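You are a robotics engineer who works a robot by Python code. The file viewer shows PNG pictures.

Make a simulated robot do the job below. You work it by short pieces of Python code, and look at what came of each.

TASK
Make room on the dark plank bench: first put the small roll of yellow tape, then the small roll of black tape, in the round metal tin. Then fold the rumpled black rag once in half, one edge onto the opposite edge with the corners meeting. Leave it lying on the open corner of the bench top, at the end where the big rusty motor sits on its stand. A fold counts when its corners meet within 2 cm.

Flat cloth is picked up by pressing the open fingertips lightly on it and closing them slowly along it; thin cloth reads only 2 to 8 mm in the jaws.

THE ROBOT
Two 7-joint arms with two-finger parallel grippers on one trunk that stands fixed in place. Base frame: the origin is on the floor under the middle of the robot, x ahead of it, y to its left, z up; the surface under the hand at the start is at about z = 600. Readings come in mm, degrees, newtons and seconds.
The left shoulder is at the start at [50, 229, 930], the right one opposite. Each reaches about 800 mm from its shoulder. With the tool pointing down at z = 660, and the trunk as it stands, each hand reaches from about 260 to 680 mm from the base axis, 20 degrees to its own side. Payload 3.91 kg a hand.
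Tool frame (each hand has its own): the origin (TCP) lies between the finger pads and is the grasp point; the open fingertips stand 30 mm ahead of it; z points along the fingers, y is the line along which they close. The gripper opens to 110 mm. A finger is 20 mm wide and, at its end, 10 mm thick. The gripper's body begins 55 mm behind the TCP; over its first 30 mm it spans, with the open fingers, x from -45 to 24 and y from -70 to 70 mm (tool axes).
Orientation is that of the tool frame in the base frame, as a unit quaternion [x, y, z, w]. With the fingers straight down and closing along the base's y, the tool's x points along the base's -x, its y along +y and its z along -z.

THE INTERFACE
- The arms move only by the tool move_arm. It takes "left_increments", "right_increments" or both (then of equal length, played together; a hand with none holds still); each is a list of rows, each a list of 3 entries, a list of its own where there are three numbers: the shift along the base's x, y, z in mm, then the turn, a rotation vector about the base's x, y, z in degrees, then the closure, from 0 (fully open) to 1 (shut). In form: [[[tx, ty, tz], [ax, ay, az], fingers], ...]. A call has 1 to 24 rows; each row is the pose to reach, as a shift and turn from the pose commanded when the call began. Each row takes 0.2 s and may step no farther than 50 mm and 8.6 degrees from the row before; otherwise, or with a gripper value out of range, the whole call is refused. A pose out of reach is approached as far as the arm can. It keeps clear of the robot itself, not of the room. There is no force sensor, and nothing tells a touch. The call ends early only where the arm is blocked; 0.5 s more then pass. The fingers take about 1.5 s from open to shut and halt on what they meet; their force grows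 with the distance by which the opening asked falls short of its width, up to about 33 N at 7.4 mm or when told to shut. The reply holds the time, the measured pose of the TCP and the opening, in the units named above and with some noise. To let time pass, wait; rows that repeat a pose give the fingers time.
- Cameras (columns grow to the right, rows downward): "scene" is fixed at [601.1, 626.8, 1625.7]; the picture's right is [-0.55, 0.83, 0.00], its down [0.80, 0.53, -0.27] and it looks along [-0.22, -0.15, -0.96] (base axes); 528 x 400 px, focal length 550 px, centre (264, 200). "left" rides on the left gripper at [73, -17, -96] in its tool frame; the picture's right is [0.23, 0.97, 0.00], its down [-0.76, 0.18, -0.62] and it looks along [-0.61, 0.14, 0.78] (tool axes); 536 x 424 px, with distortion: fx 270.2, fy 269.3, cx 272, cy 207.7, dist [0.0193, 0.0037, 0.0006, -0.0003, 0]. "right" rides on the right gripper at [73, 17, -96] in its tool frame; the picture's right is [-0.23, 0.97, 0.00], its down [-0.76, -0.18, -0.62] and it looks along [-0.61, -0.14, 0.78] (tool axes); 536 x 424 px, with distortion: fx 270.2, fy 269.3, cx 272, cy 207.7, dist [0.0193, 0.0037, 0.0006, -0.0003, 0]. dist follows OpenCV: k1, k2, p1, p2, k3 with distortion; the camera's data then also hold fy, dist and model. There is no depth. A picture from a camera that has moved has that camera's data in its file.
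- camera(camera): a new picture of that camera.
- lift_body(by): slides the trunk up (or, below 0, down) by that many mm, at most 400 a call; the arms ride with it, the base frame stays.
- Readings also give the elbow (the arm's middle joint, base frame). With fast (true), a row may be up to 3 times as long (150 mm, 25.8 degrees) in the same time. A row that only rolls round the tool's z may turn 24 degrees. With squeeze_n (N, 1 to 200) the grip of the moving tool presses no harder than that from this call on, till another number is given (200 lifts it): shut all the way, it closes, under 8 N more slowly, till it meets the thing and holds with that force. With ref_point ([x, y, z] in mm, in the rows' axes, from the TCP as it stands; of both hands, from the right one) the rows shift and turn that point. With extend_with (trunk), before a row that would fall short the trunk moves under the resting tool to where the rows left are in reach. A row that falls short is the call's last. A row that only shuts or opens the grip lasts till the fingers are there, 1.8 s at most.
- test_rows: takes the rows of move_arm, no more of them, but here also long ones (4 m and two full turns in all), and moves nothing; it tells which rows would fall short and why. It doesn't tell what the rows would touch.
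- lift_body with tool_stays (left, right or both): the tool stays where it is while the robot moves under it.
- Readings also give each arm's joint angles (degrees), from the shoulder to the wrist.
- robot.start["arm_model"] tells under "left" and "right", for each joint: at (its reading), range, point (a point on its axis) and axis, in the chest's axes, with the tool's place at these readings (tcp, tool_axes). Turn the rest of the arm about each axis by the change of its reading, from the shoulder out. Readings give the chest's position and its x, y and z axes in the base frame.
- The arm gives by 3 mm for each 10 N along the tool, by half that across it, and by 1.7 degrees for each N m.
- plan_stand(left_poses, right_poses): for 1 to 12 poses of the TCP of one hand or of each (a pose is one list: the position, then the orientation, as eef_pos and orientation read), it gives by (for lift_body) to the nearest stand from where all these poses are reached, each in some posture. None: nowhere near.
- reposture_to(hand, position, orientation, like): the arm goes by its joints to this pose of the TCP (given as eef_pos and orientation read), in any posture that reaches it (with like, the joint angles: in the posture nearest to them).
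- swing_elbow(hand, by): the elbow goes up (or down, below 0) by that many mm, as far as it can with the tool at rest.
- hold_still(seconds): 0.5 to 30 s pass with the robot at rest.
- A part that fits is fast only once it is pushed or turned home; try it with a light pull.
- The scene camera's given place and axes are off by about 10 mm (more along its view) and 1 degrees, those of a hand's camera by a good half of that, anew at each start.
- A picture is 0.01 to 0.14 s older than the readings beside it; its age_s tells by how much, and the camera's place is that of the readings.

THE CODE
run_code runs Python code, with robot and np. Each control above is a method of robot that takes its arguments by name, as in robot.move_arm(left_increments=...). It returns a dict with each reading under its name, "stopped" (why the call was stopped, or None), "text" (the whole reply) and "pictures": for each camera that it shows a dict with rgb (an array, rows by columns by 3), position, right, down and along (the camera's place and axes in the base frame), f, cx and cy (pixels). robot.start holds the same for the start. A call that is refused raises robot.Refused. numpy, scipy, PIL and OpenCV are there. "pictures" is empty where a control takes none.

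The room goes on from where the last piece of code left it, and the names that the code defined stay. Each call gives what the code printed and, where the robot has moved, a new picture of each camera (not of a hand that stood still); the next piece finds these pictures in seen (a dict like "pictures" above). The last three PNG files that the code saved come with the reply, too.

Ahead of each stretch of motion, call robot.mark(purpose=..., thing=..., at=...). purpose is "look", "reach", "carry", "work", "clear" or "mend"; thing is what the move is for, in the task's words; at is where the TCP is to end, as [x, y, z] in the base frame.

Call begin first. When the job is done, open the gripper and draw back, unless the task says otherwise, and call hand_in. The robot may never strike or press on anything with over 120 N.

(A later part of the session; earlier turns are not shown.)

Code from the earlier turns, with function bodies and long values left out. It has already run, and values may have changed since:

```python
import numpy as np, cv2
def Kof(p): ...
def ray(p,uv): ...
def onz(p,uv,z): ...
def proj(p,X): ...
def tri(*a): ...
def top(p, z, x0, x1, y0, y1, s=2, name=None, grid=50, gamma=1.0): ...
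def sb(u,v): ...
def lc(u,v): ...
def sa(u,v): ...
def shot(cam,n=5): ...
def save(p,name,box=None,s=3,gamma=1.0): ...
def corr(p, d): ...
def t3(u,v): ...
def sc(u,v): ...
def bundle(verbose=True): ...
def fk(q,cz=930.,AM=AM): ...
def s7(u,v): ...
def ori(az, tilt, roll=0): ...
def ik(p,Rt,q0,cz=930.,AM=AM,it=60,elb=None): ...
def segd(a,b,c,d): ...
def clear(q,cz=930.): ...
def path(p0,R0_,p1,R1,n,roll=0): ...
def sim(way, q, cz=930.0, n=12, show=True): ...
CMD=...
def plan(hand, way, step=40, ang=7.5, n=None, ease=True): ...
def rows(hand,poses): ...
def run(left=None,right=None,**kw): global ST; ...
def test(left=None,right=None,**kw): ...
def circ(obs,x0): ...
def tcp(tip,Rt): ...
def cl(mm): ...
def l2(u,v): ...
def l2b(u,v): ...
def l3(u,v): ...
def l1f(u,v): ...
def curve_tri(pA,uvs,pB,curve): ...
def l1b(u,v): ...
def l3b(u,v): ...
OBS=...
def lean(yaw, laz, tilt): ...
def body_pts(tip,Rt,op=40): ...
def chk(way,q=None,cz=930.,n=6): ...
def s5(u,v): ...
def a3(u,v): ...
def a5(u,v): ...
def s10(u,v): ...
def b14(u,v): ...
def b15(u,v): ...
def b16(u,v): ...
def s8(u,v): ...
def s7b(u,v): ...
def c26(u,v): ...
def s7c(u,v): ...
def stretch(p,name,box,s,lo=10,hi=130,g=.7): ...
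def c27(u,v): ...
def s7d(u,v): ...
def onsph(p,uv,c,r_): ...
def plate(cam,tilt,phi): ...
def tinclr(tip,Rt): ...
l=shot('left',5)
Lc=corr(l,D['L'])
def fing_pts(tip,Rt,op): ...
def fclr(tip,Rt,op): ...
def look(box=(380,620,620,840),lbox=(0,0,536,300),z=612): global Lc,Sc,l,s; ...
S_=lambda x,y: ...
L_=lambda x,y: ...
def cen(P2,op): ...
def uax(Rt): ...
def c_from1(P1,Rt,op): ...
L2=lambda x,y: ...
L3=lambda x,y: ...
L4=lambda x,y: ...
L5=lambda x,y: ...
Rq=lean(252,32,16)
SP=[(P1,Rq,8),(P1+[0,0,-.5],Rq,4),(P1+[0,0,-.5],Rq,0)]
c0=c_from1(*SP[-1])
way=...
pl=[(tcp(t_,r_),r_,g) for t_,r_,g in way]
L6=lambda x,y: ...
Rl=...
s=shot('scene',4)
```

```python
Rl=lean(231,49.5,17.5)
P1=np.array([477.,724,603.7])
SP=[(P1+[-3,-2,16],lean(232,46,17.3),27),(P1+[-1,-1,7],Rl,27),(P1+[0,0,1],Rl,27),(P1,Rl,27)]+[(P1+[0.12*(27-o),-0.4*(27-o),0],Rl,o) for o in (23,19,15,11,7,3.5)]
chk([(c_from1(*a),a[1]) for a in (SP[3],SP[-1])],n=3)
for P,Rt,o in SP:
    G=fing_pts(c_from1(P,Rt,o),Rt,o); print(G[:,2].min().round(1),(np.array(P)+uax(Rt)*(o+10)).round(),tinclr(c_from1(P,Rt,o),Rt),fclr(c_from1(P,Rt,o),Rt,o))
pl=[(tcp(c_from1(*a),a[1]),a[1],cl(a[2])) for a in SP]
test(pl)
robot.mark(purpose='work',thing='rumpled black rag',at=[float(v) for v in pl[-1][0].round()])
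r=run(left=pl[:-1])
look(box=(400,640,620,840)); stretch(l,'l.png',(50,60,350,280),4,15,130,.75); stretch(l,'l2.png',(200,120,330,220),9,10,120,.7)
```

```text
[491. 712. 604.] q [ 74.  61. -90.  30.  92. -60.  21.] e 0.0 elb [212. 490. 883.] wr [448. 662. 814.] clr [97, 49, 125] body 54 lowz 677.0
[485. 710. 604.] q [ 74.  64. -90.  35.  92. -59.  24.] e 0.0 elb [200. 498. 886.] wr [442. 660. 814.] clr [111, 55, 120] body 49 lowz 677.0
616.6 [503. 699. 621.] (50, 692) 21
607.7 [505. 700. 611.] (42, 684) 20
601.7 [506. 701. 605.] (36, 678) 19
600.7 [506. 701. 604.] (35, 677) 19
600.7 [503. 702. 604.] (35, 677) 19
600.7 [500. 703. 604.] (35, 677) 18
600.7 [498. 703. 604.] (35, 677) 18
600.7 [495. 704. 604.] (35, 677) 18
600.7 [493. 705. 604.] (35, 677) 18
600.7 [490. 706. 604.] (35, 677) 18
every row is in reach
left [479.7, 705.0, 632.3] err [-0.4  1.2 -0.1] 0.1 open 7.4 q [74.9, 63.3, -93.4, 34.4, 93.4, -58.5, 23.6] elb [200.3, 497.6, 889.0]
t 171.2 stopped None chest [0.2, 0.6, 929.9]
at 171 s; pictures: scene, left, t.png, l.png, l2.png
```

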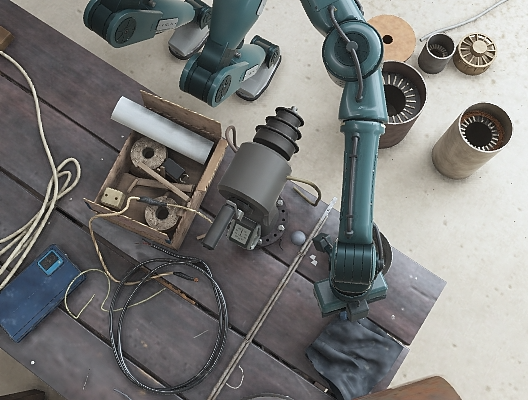

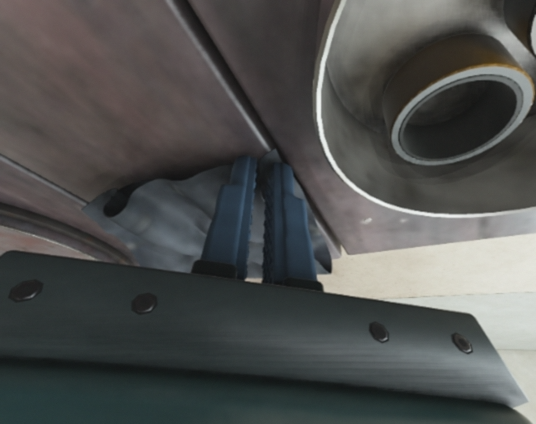

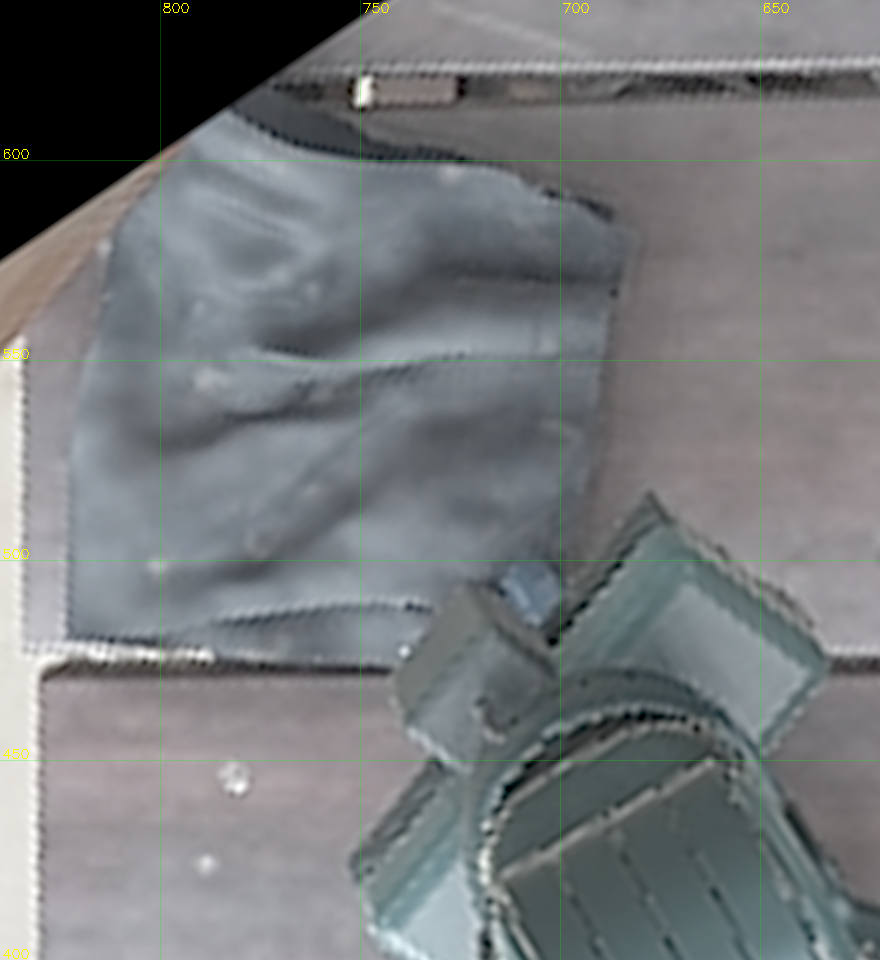

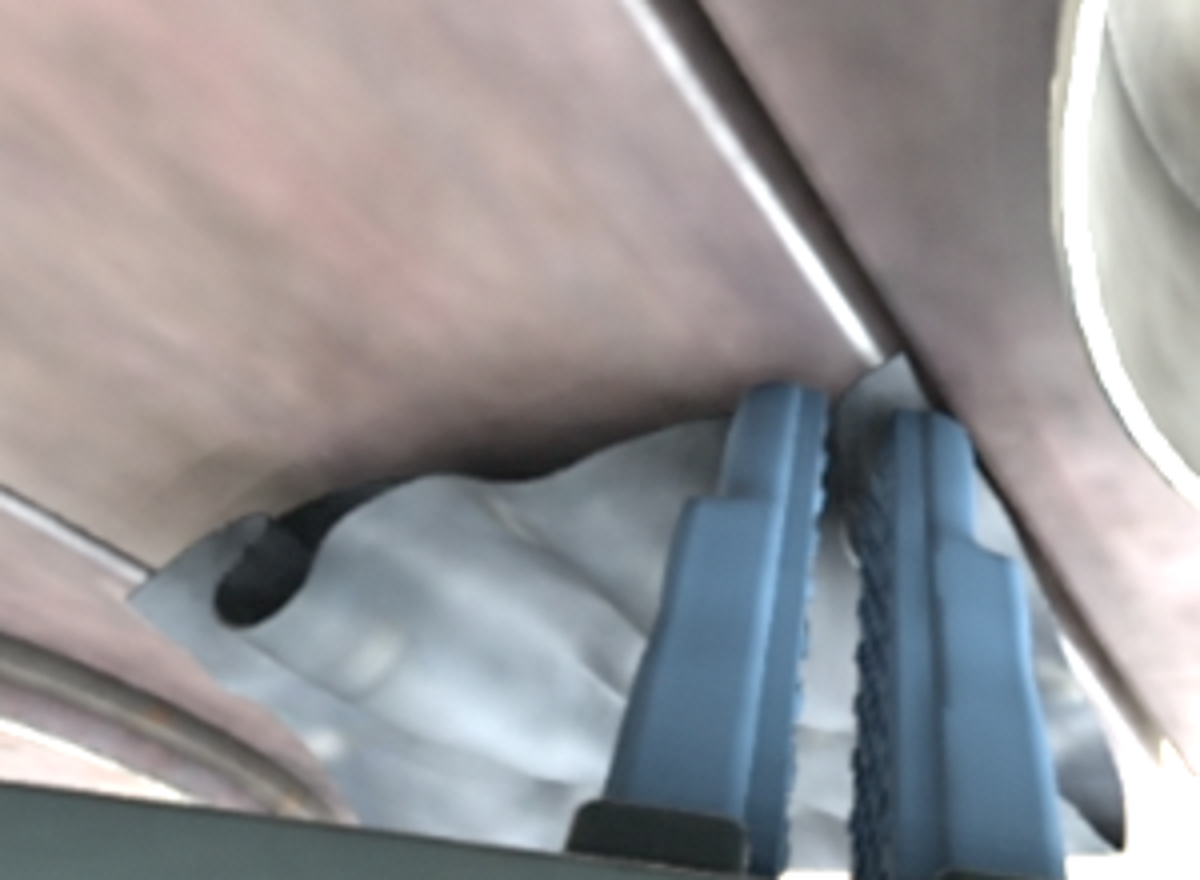

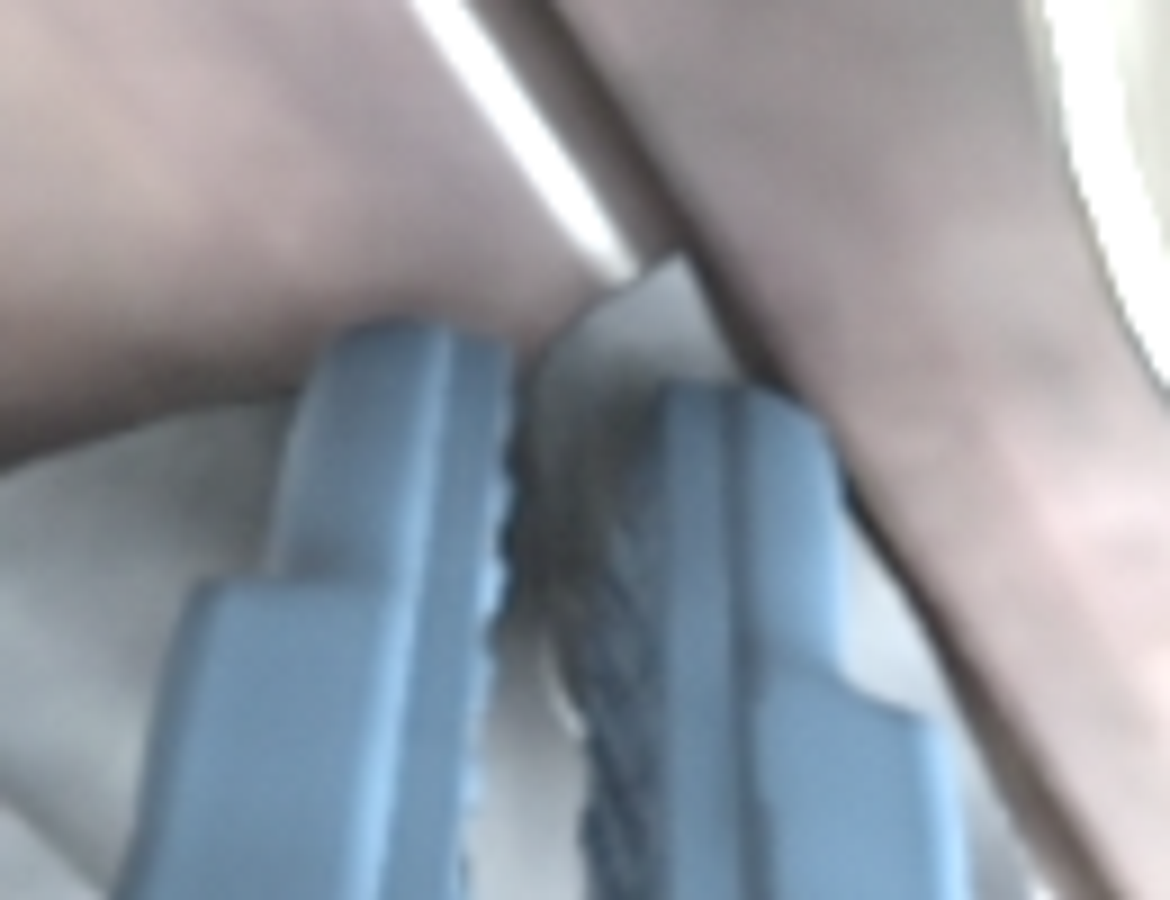

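```python
L7=lambda x,y:(200+x/9-.5,120+y/9-.5)
print([onz(Lc,L7(683,255),z).round() for z in (604,608,612)])
Pl=SP[-2][0]
SP2=[(Pl+[0.4,-1.4,-1],Rl,3.5),(Pl+[0.8,-2.8,-1],Rl,0)]
pl=[(tcp(c_from1(*a),a[1]),a[1],cl(a[2]) if a[2] else 1.0) for a in SP2]
r=run(left=pl)
look(box=(400,640,620,840)); stretch(l,'l.png',(50,60,350,280),4,15,130,.75); stretch(l,'l2.png',(200,120,330,220),9,10,120,.7)
```

```text
[array([470., 698., 604.]), array([468., 695., 608.]), array([466., 692., 612.])]
left [477.9, 702.6, 633.1] err [-0.3 -0.6  1.7] 0.4 open 1.8 q [74.8, 64.1, -93.4, 35.8, 93.1, -58.1, 24.3] elb [196.4, 497.1, 888.5]
t 176.5 stopped None chest [0.0, 0.3, 930.0]
at 177 s; pictures: scene, left, t.png, l.png, l2.png
```

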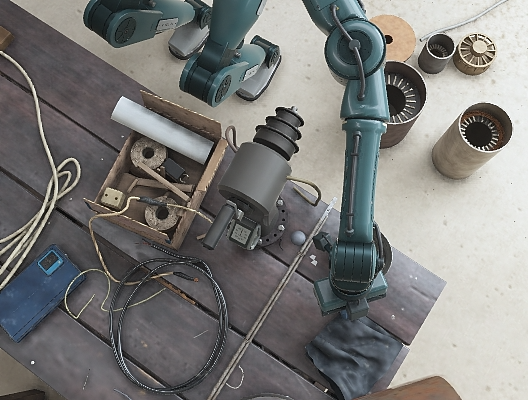

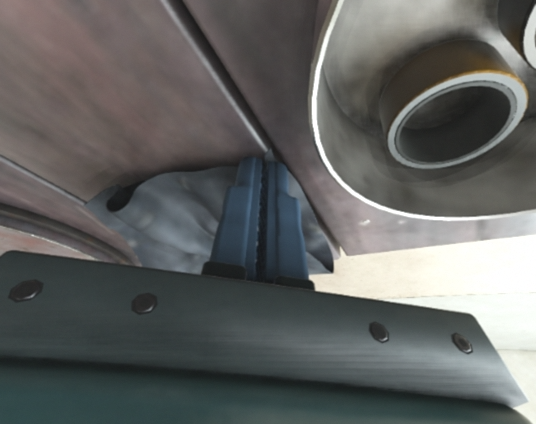

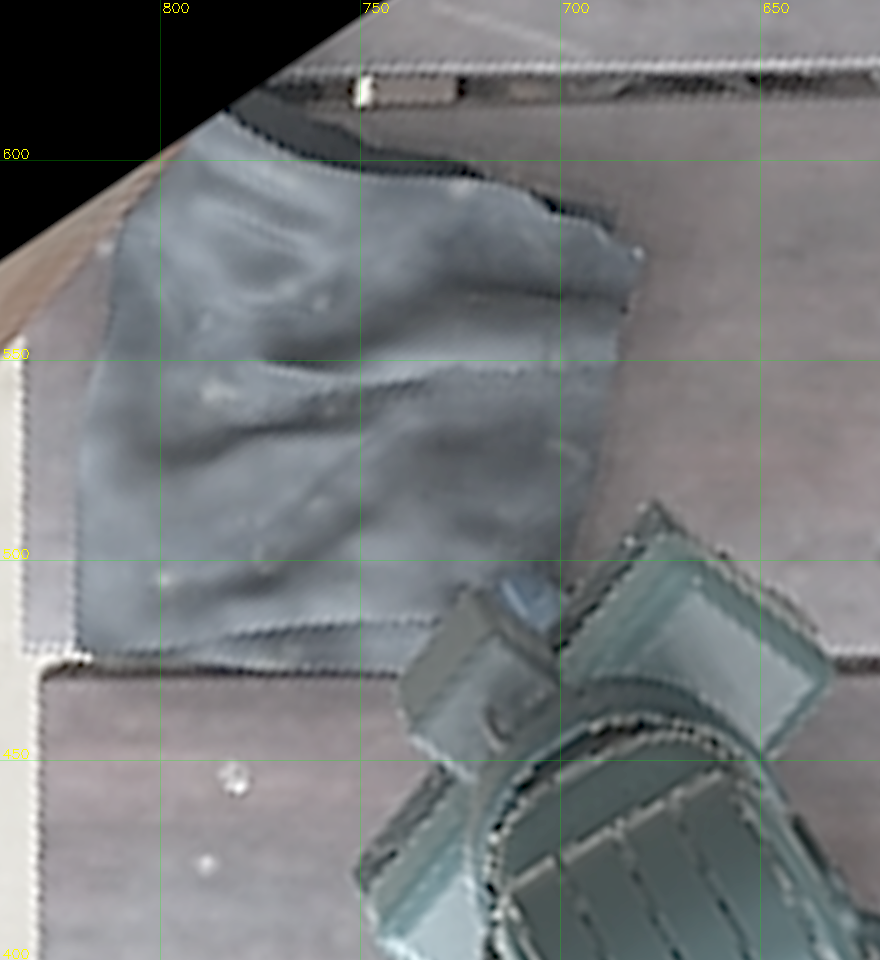

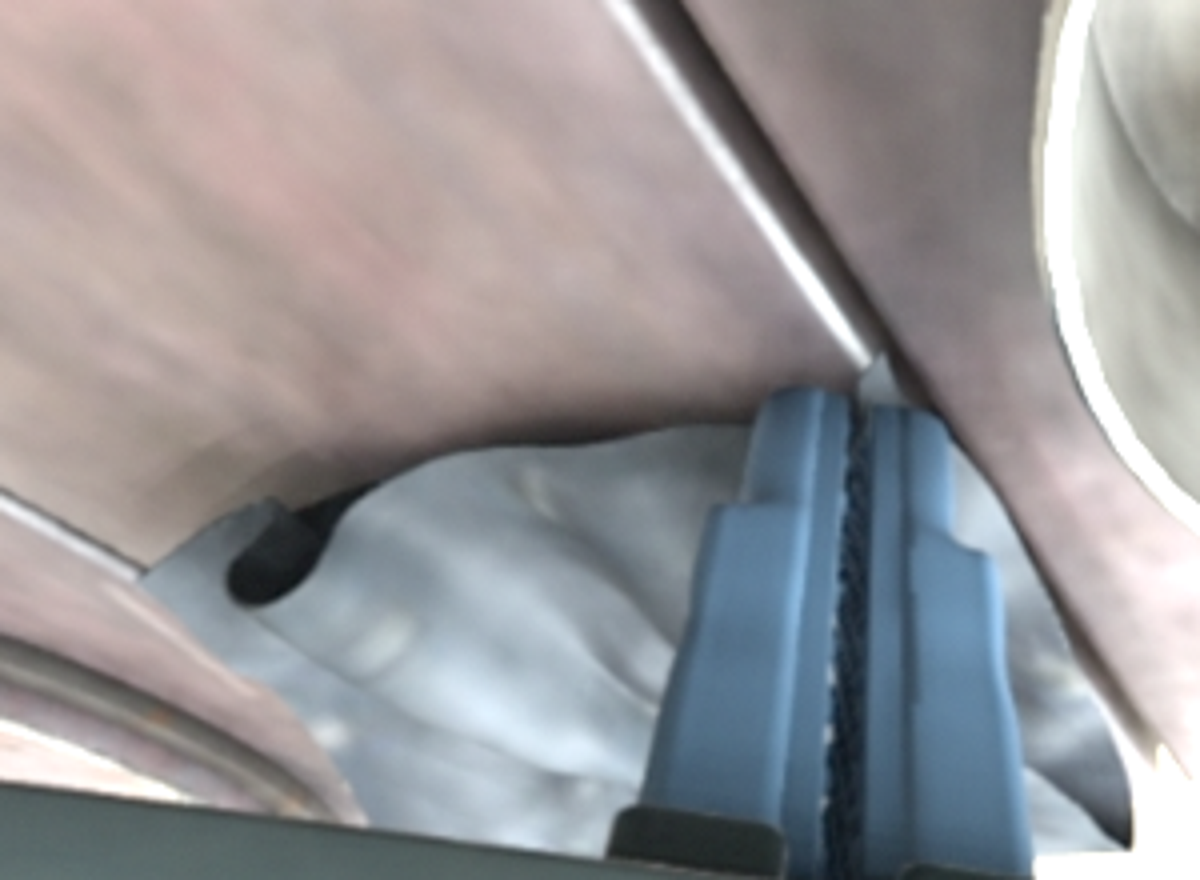

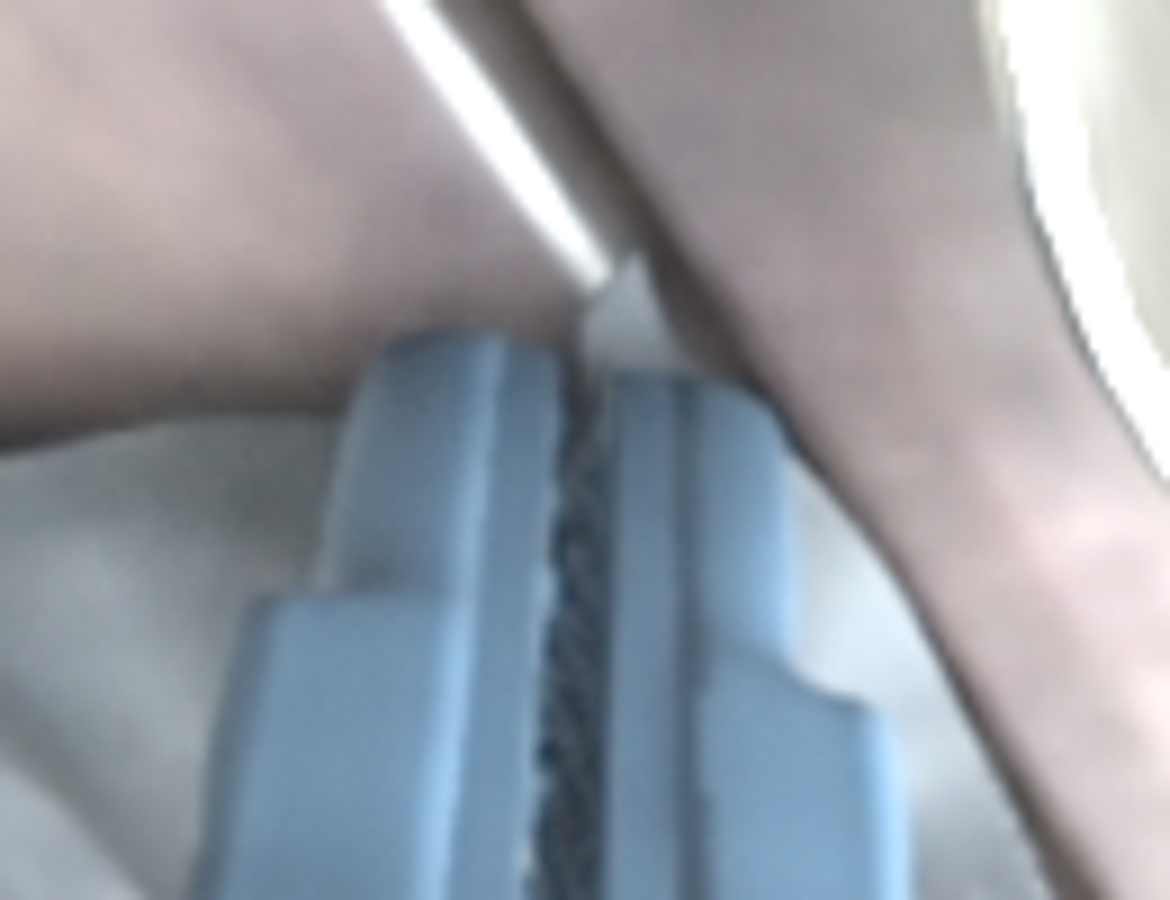

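```python
c0=c_from1(*SP2[-1])
pl=[(tcp(c0+[0,0,5],Rl),Rl,1.0),(tcp(c0+[-1,-1,11],Rl),Rl,1.0)]
r=run(left=pl)
look(box=(400,640,620,840)); stretch(l,'l.png',(50,60,350,280),4,15,130,.75); stretch(l,'l2.png',(200,120,330,220),9,10,120,.7)
```

```text
left [476.4, 702.5, 642.7] err [-0.8  0.3  0.3] 0.3 open 1.8 q [76.2, 65.5, -93.4, 38.3, 91.7, -59.4, 25.7] elb [191.8, 502.4, 896.2]
t 177.2 stopped None chest [0.1, 0.5, 929.9]
at 177 s; pictures: scene, left, t.png, l.png, l2.png
```

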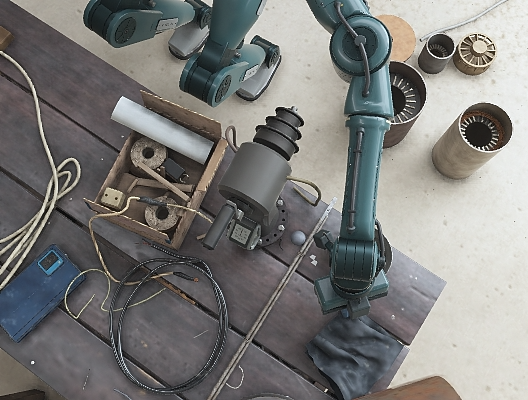

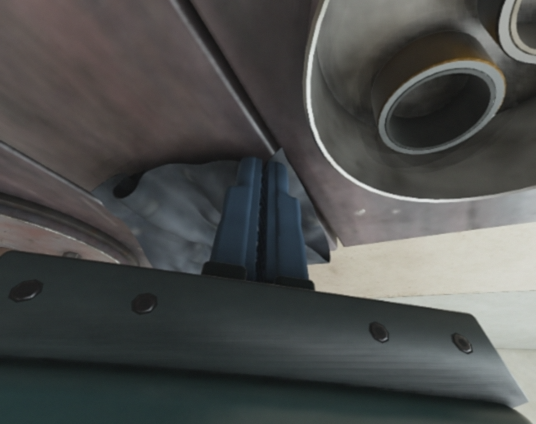

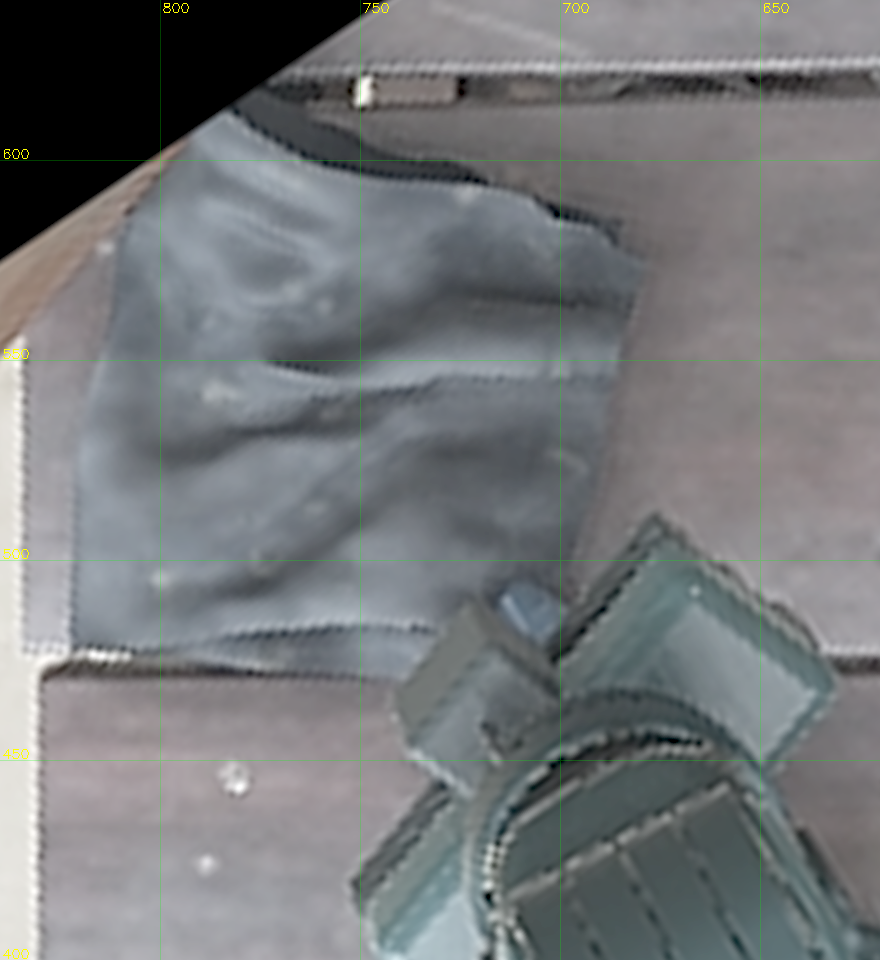

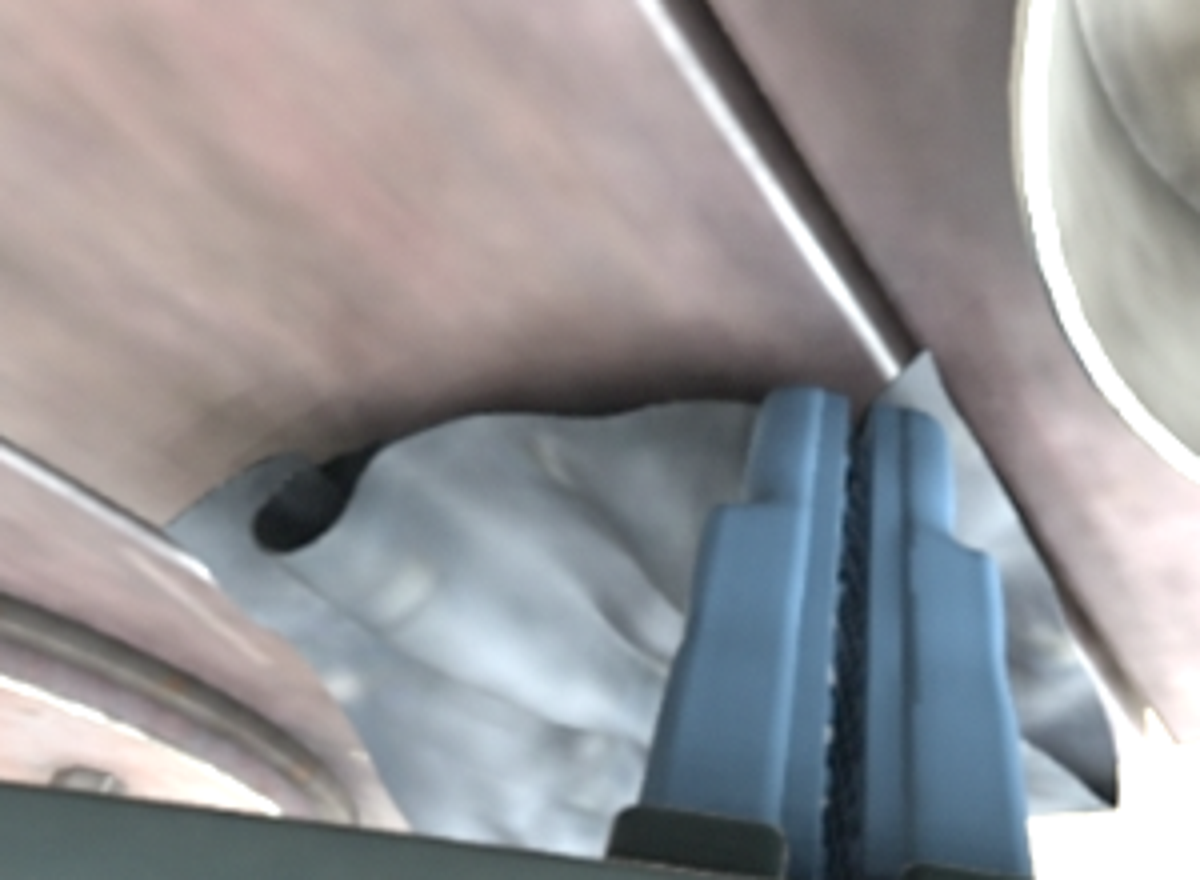

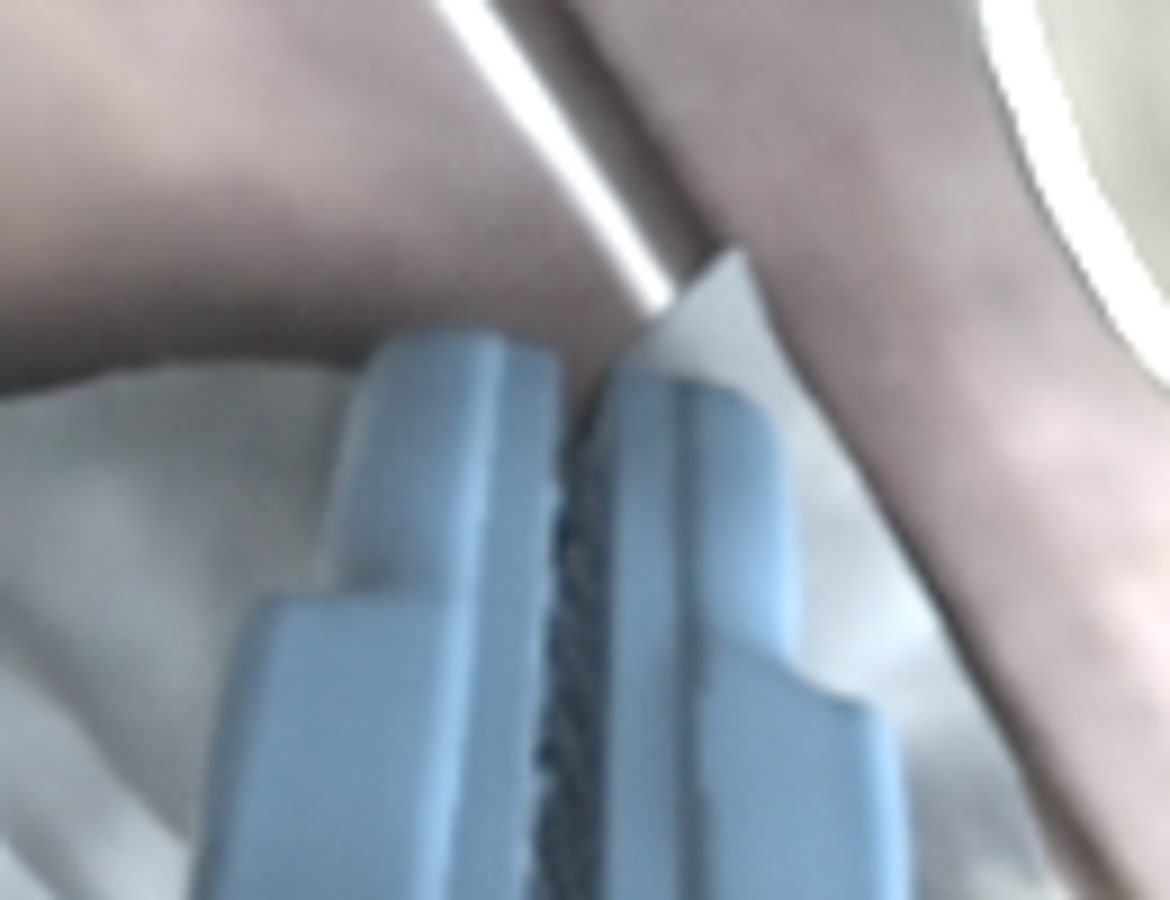

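```python
print(c0)
way=[((476,711,614),Rl),((466,716,614),lean(229,49.5,15))]
chk(way,n=2); print([(tinclr(*w_),fclr(*w_,2)) for w_ in way])
pl=plan('left',[(tcp(t_,r_),r_,1.0) for t_,r_ in way],step=6,ang=3); test(pl)
robot.mark(purpose='work',thing='rumpled black rag',at=[float(v) for v in pl[-1][0].round()])
r=run(left=pl)
look(box=(400,640,620,840)); stretch(l,'l.png',(50,60,350,280),4,15,130,.75); stretch(l,'l2.png',(200,120,330,220),9,10,120,.7)
```

```text
[484.08179562 710.0487917  602.7393578 ]
[476 711 614] q [ 76.  67. -93.  40.  92. -59.  26.] e 0.0 elb [185. 507. 896.] wr [433. 661. 824.] clr [129, 65, 116] body 43 lowz 687.0
[466 716 614] q [ 76.  66. -93.  36.  94. -62.  20.] e 0.0 elb [189. 504. 894.] wr [429. 673. 827.] clr [124, 72, 126] body 45 lowz 690.0
[((45, 687), 14), ((47, 690), 10)]
every row is in reach
left [460.0, 710.6, 642.9] err [-1.   0.5 -0.1] 0.3 open 1.8 q [75.5, 66.3, -92.2, 36.2, 94.1, -61.9, 19.8] elb [188.6, 501.3, 896.4]
t 178.5 stopped None chest [0.2, 0.6, 929.9]
at 179 s; pictures: scene, left, t.png, l.png, l2.png
```

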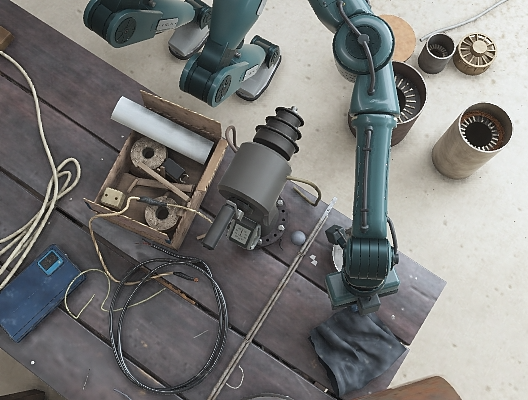

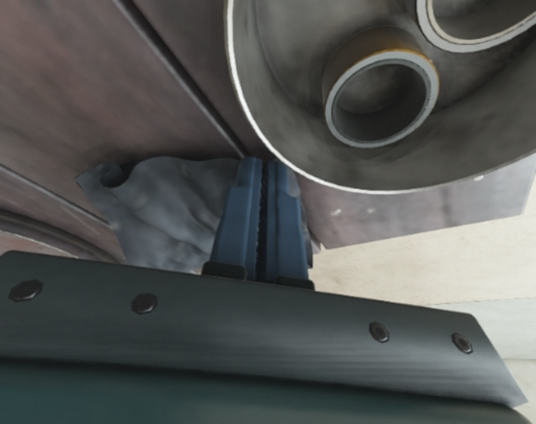

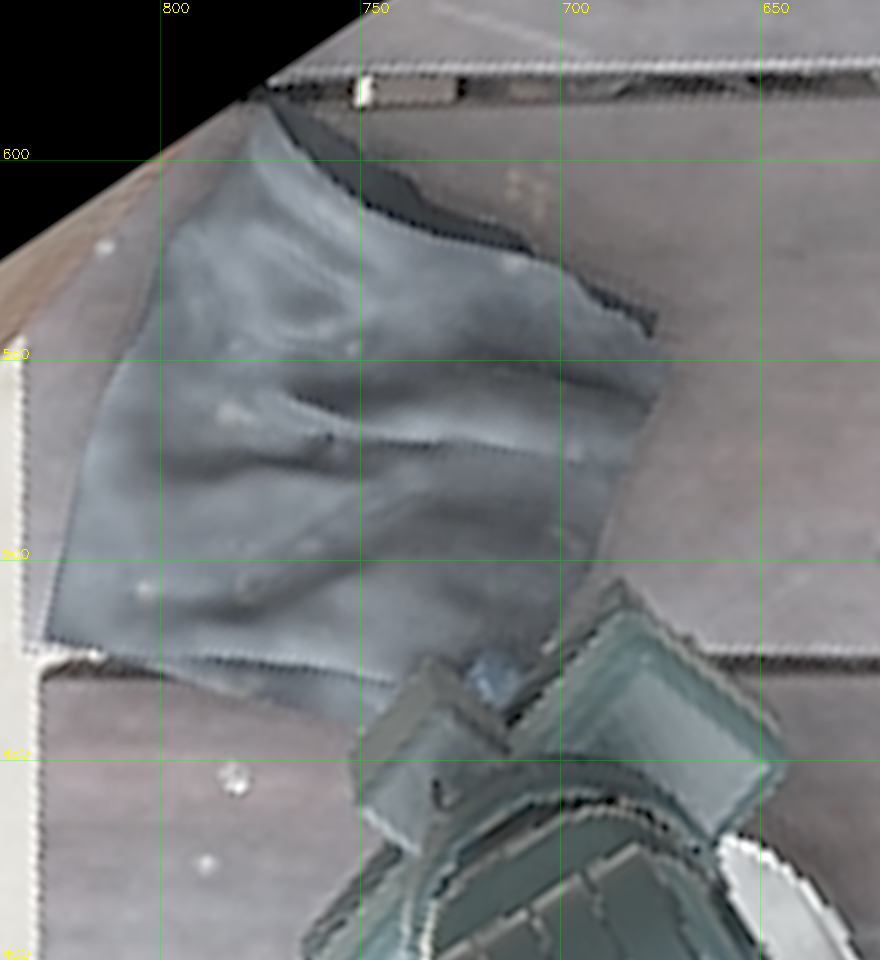

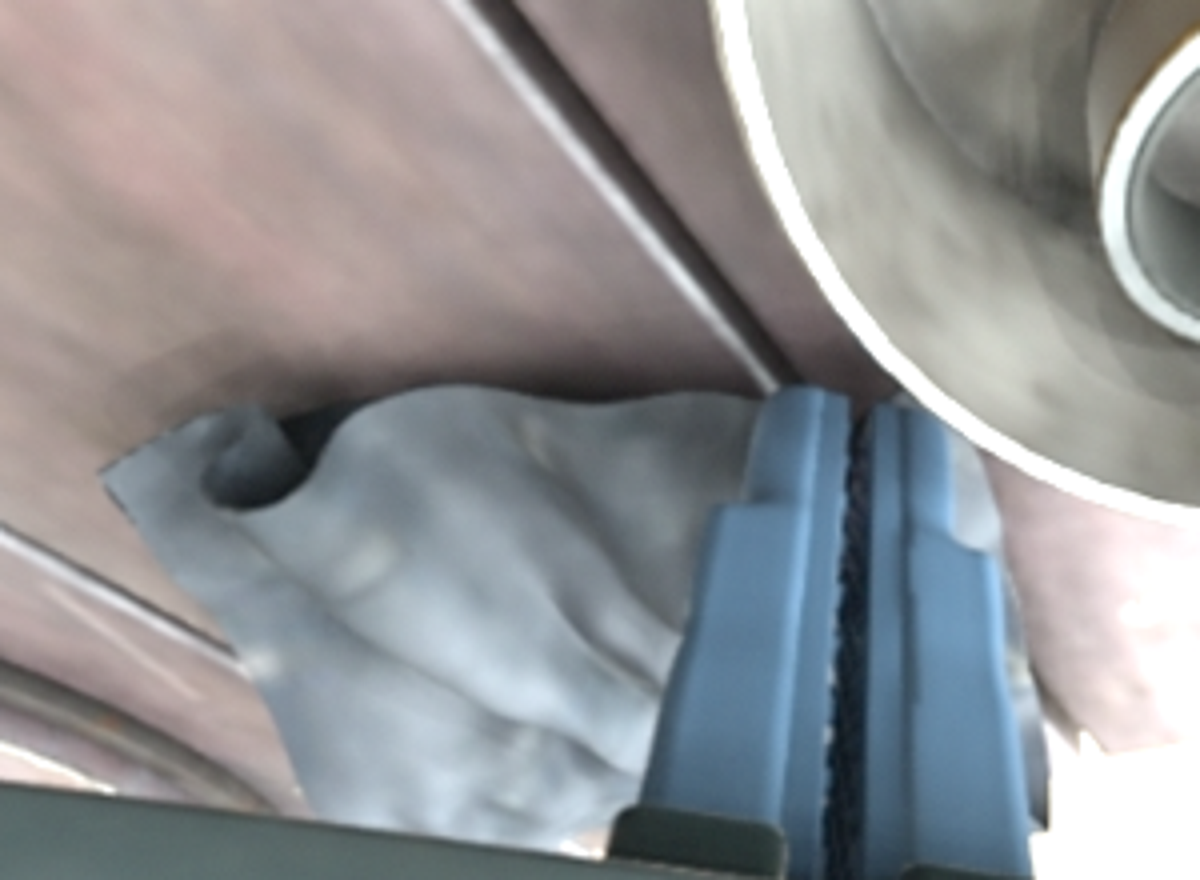

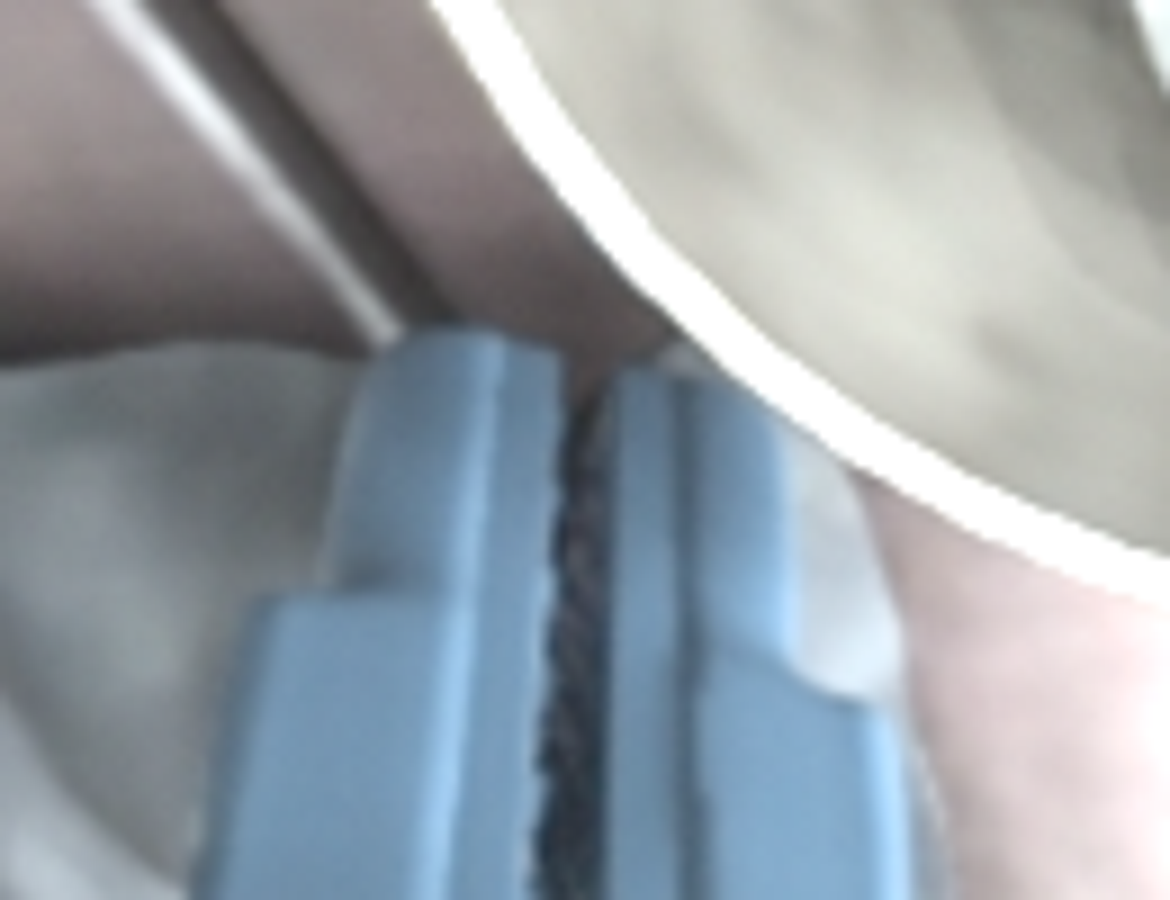

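```python
way=[((457,729,614),lean(222,47,16)),((447,743,613),lean(214,44,17))]
chk(way,n=2); print([(tinclr(*w_),fclr(*w_,2)) for w_ in way])
pl=plan('left',[(tcp(t_,r_),r_,1.0) for t_,r_ in way],step=7,ang=3); test(pl)
robot.mark(purpose='work',thing='rumpled black rag',at=[float(v) for v in pl[-1][0].round()])
r=run(left=pl)
look(box=(400,640,620,860)); stretch(l,'l.png',(50,60,350,280),4,15,130,.75)
```

```text
[457 729 614] q [ 75.  67. -92.  35.  95. -61.  10.] e 0.0 elb [182. 508. 893.] wr [416. 685. 825.] clr [131, 85, 133] body 47 lowz 688.0
[447 743 613] q [ 73.  69. -90.  34.  97. -59.  -1.] e 0.0 elb [177. 510. 892.] wr [401. 698. 823.] clr [137, 99, 143] body 68 lowz 684.0
[((46, 687), 13), ((42, 684), 11)]
every row is in reach
left [439.7, 736.4, 642.3] err [-1.  -0.5  0.6] 0.2 open 1.8 q [72.7, 68.5, -89.3, 33.3, 97.1, -59.7, -1.5] elb [174.3, 511.1, 889.1]
t 180.0 stopped None chest [0.3, 0.6, 929.9]
at 180 s; pictures: scene, left, t.png, l.png
```

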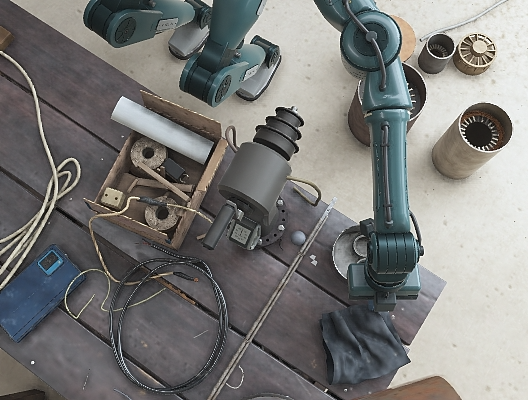

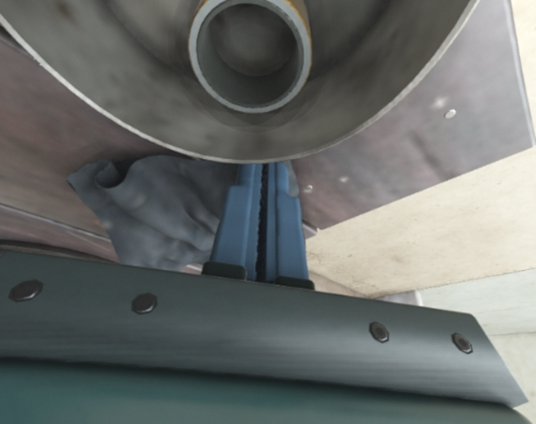

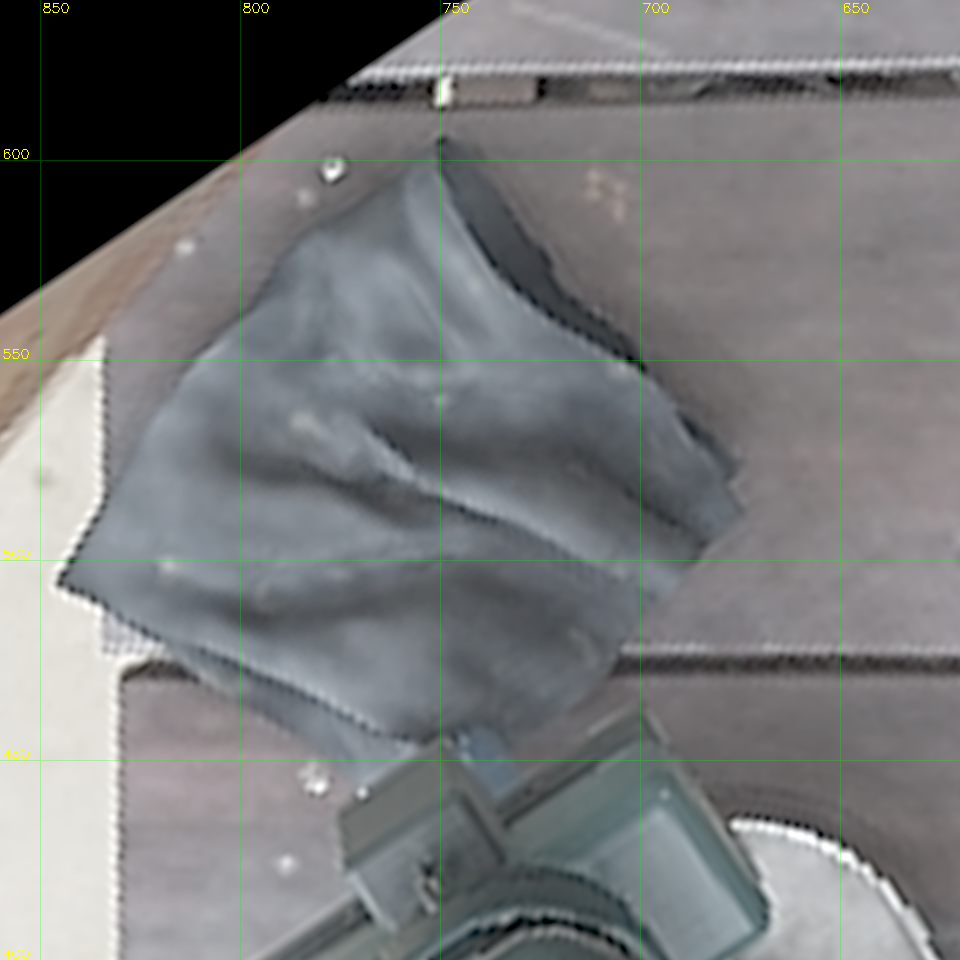

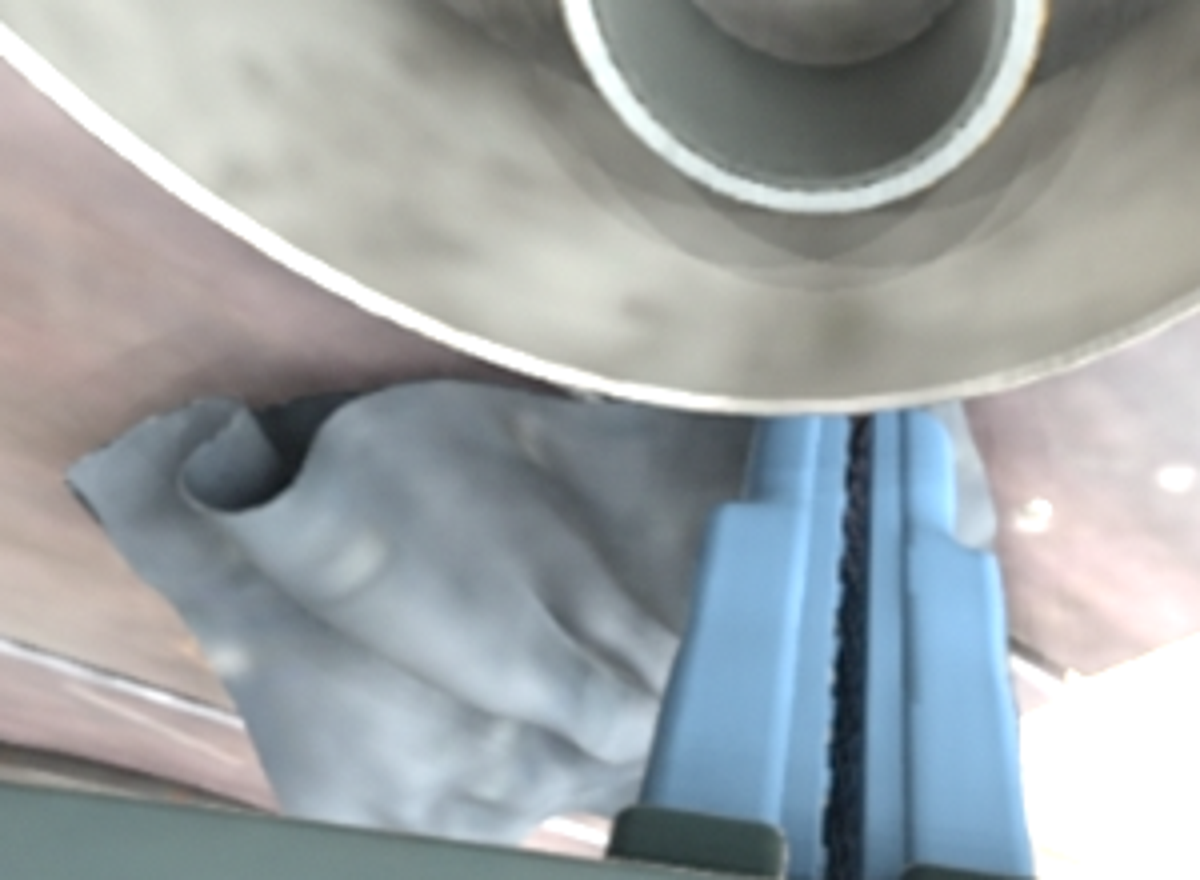

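```python
R1=lean(205,42,18.5)
Rm=lean(220,40,18.5)
way=[((443,760,613),R1)]
way2=[((440,757,634),R1),((470,733,652),lean(213,41,18.5)),((497,704,650),Rm)]
chk(way+way2+[((503,708,604),Rm)],n=3); print([(tinclr(*w_),fclr(*w_,12)) for w_ in way+way2])
pl=plan('left',[(tcp(t_,r_),r_,1.0) for t_,r_ in way],step=7,ang=3.5)
p0=pl[-1][0]
sv=list(CMD['left']); CMD['left']=[p0,R1,cl(10)]
pl2=plan('left',[(tcp(t_,r_),r_,g) for (t_,r_),g in zip(way2,[cl(10),cl(10),cl(10)])],step=17,ang=5)
CMD['left']=sv
pl=pl+[(p0,R1,1.0),(p0,R1,cl(10))]+pl2
print(len(pl)); test(pl)
robot.mark(purpose='work',thing='rumpled black rag',at=[float(v) for v in pl[-1][0].round()])
r=run(left=pl)
look(box=(400,640,620,860)); stretch(l,'l.png',(120,40,420,260),4,15,130,.75)
```

```text
[443 760 613] q [ 71.  67. -88.  27. 100. -58. -16.] e 0.0 elb [183. 506. 886.] wr [391. 713. 822.] clr [129, 106, 156] body 99 lowz 680.0
[440 757 634] q [ 75.  71. -89.  34.  96. -60. -12.] e 0.0 elb [166. 515. 899.] wr [388. 710. 843.] clr [150, 117, 156] body 97 lowz 701.0
[470 733 652] q [ 79.  69. -89.  37.  92. -63.   1.] e 0.0 elb [178. 511. 905.] wr [417. 687. 861.] clr [139, 94, 139] body 57 lowz 722.0
[497 704 650] q [ 80.  67. -90.  40.  90. -63.  14.] e 0.0 elb [189. 506. 905.] wr [444. 659. 859.] clr [127, 67, 120] body 44 lowz 723.0
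[503 708 604] q [ 73.  60. -89.  28.  96. -58.   8.] e 0.0 elb [215. 487. 881.] wr [450. 663. 813.] clr [92, 47, 126] body 56 lowz 677.0
[((38, 680), 14), ((59, 701), 19), ((81, 722), 38), ((80, 723), 44)]
14
every row is in reach
left [490.0, 698.1, 678.2] err [ 0.3  0.2 -0.2] 0.2 open 9.4 q [80.7, 66.5, -92.0, 39.6, 91.1, -62.5, 14.1] elb [189.4, 504.1, 905.5]
t 183.4 stopped None chest [0.2, 0.5, 929.4]
at 183 s; pictures: scene, left, t.png, l.png
```

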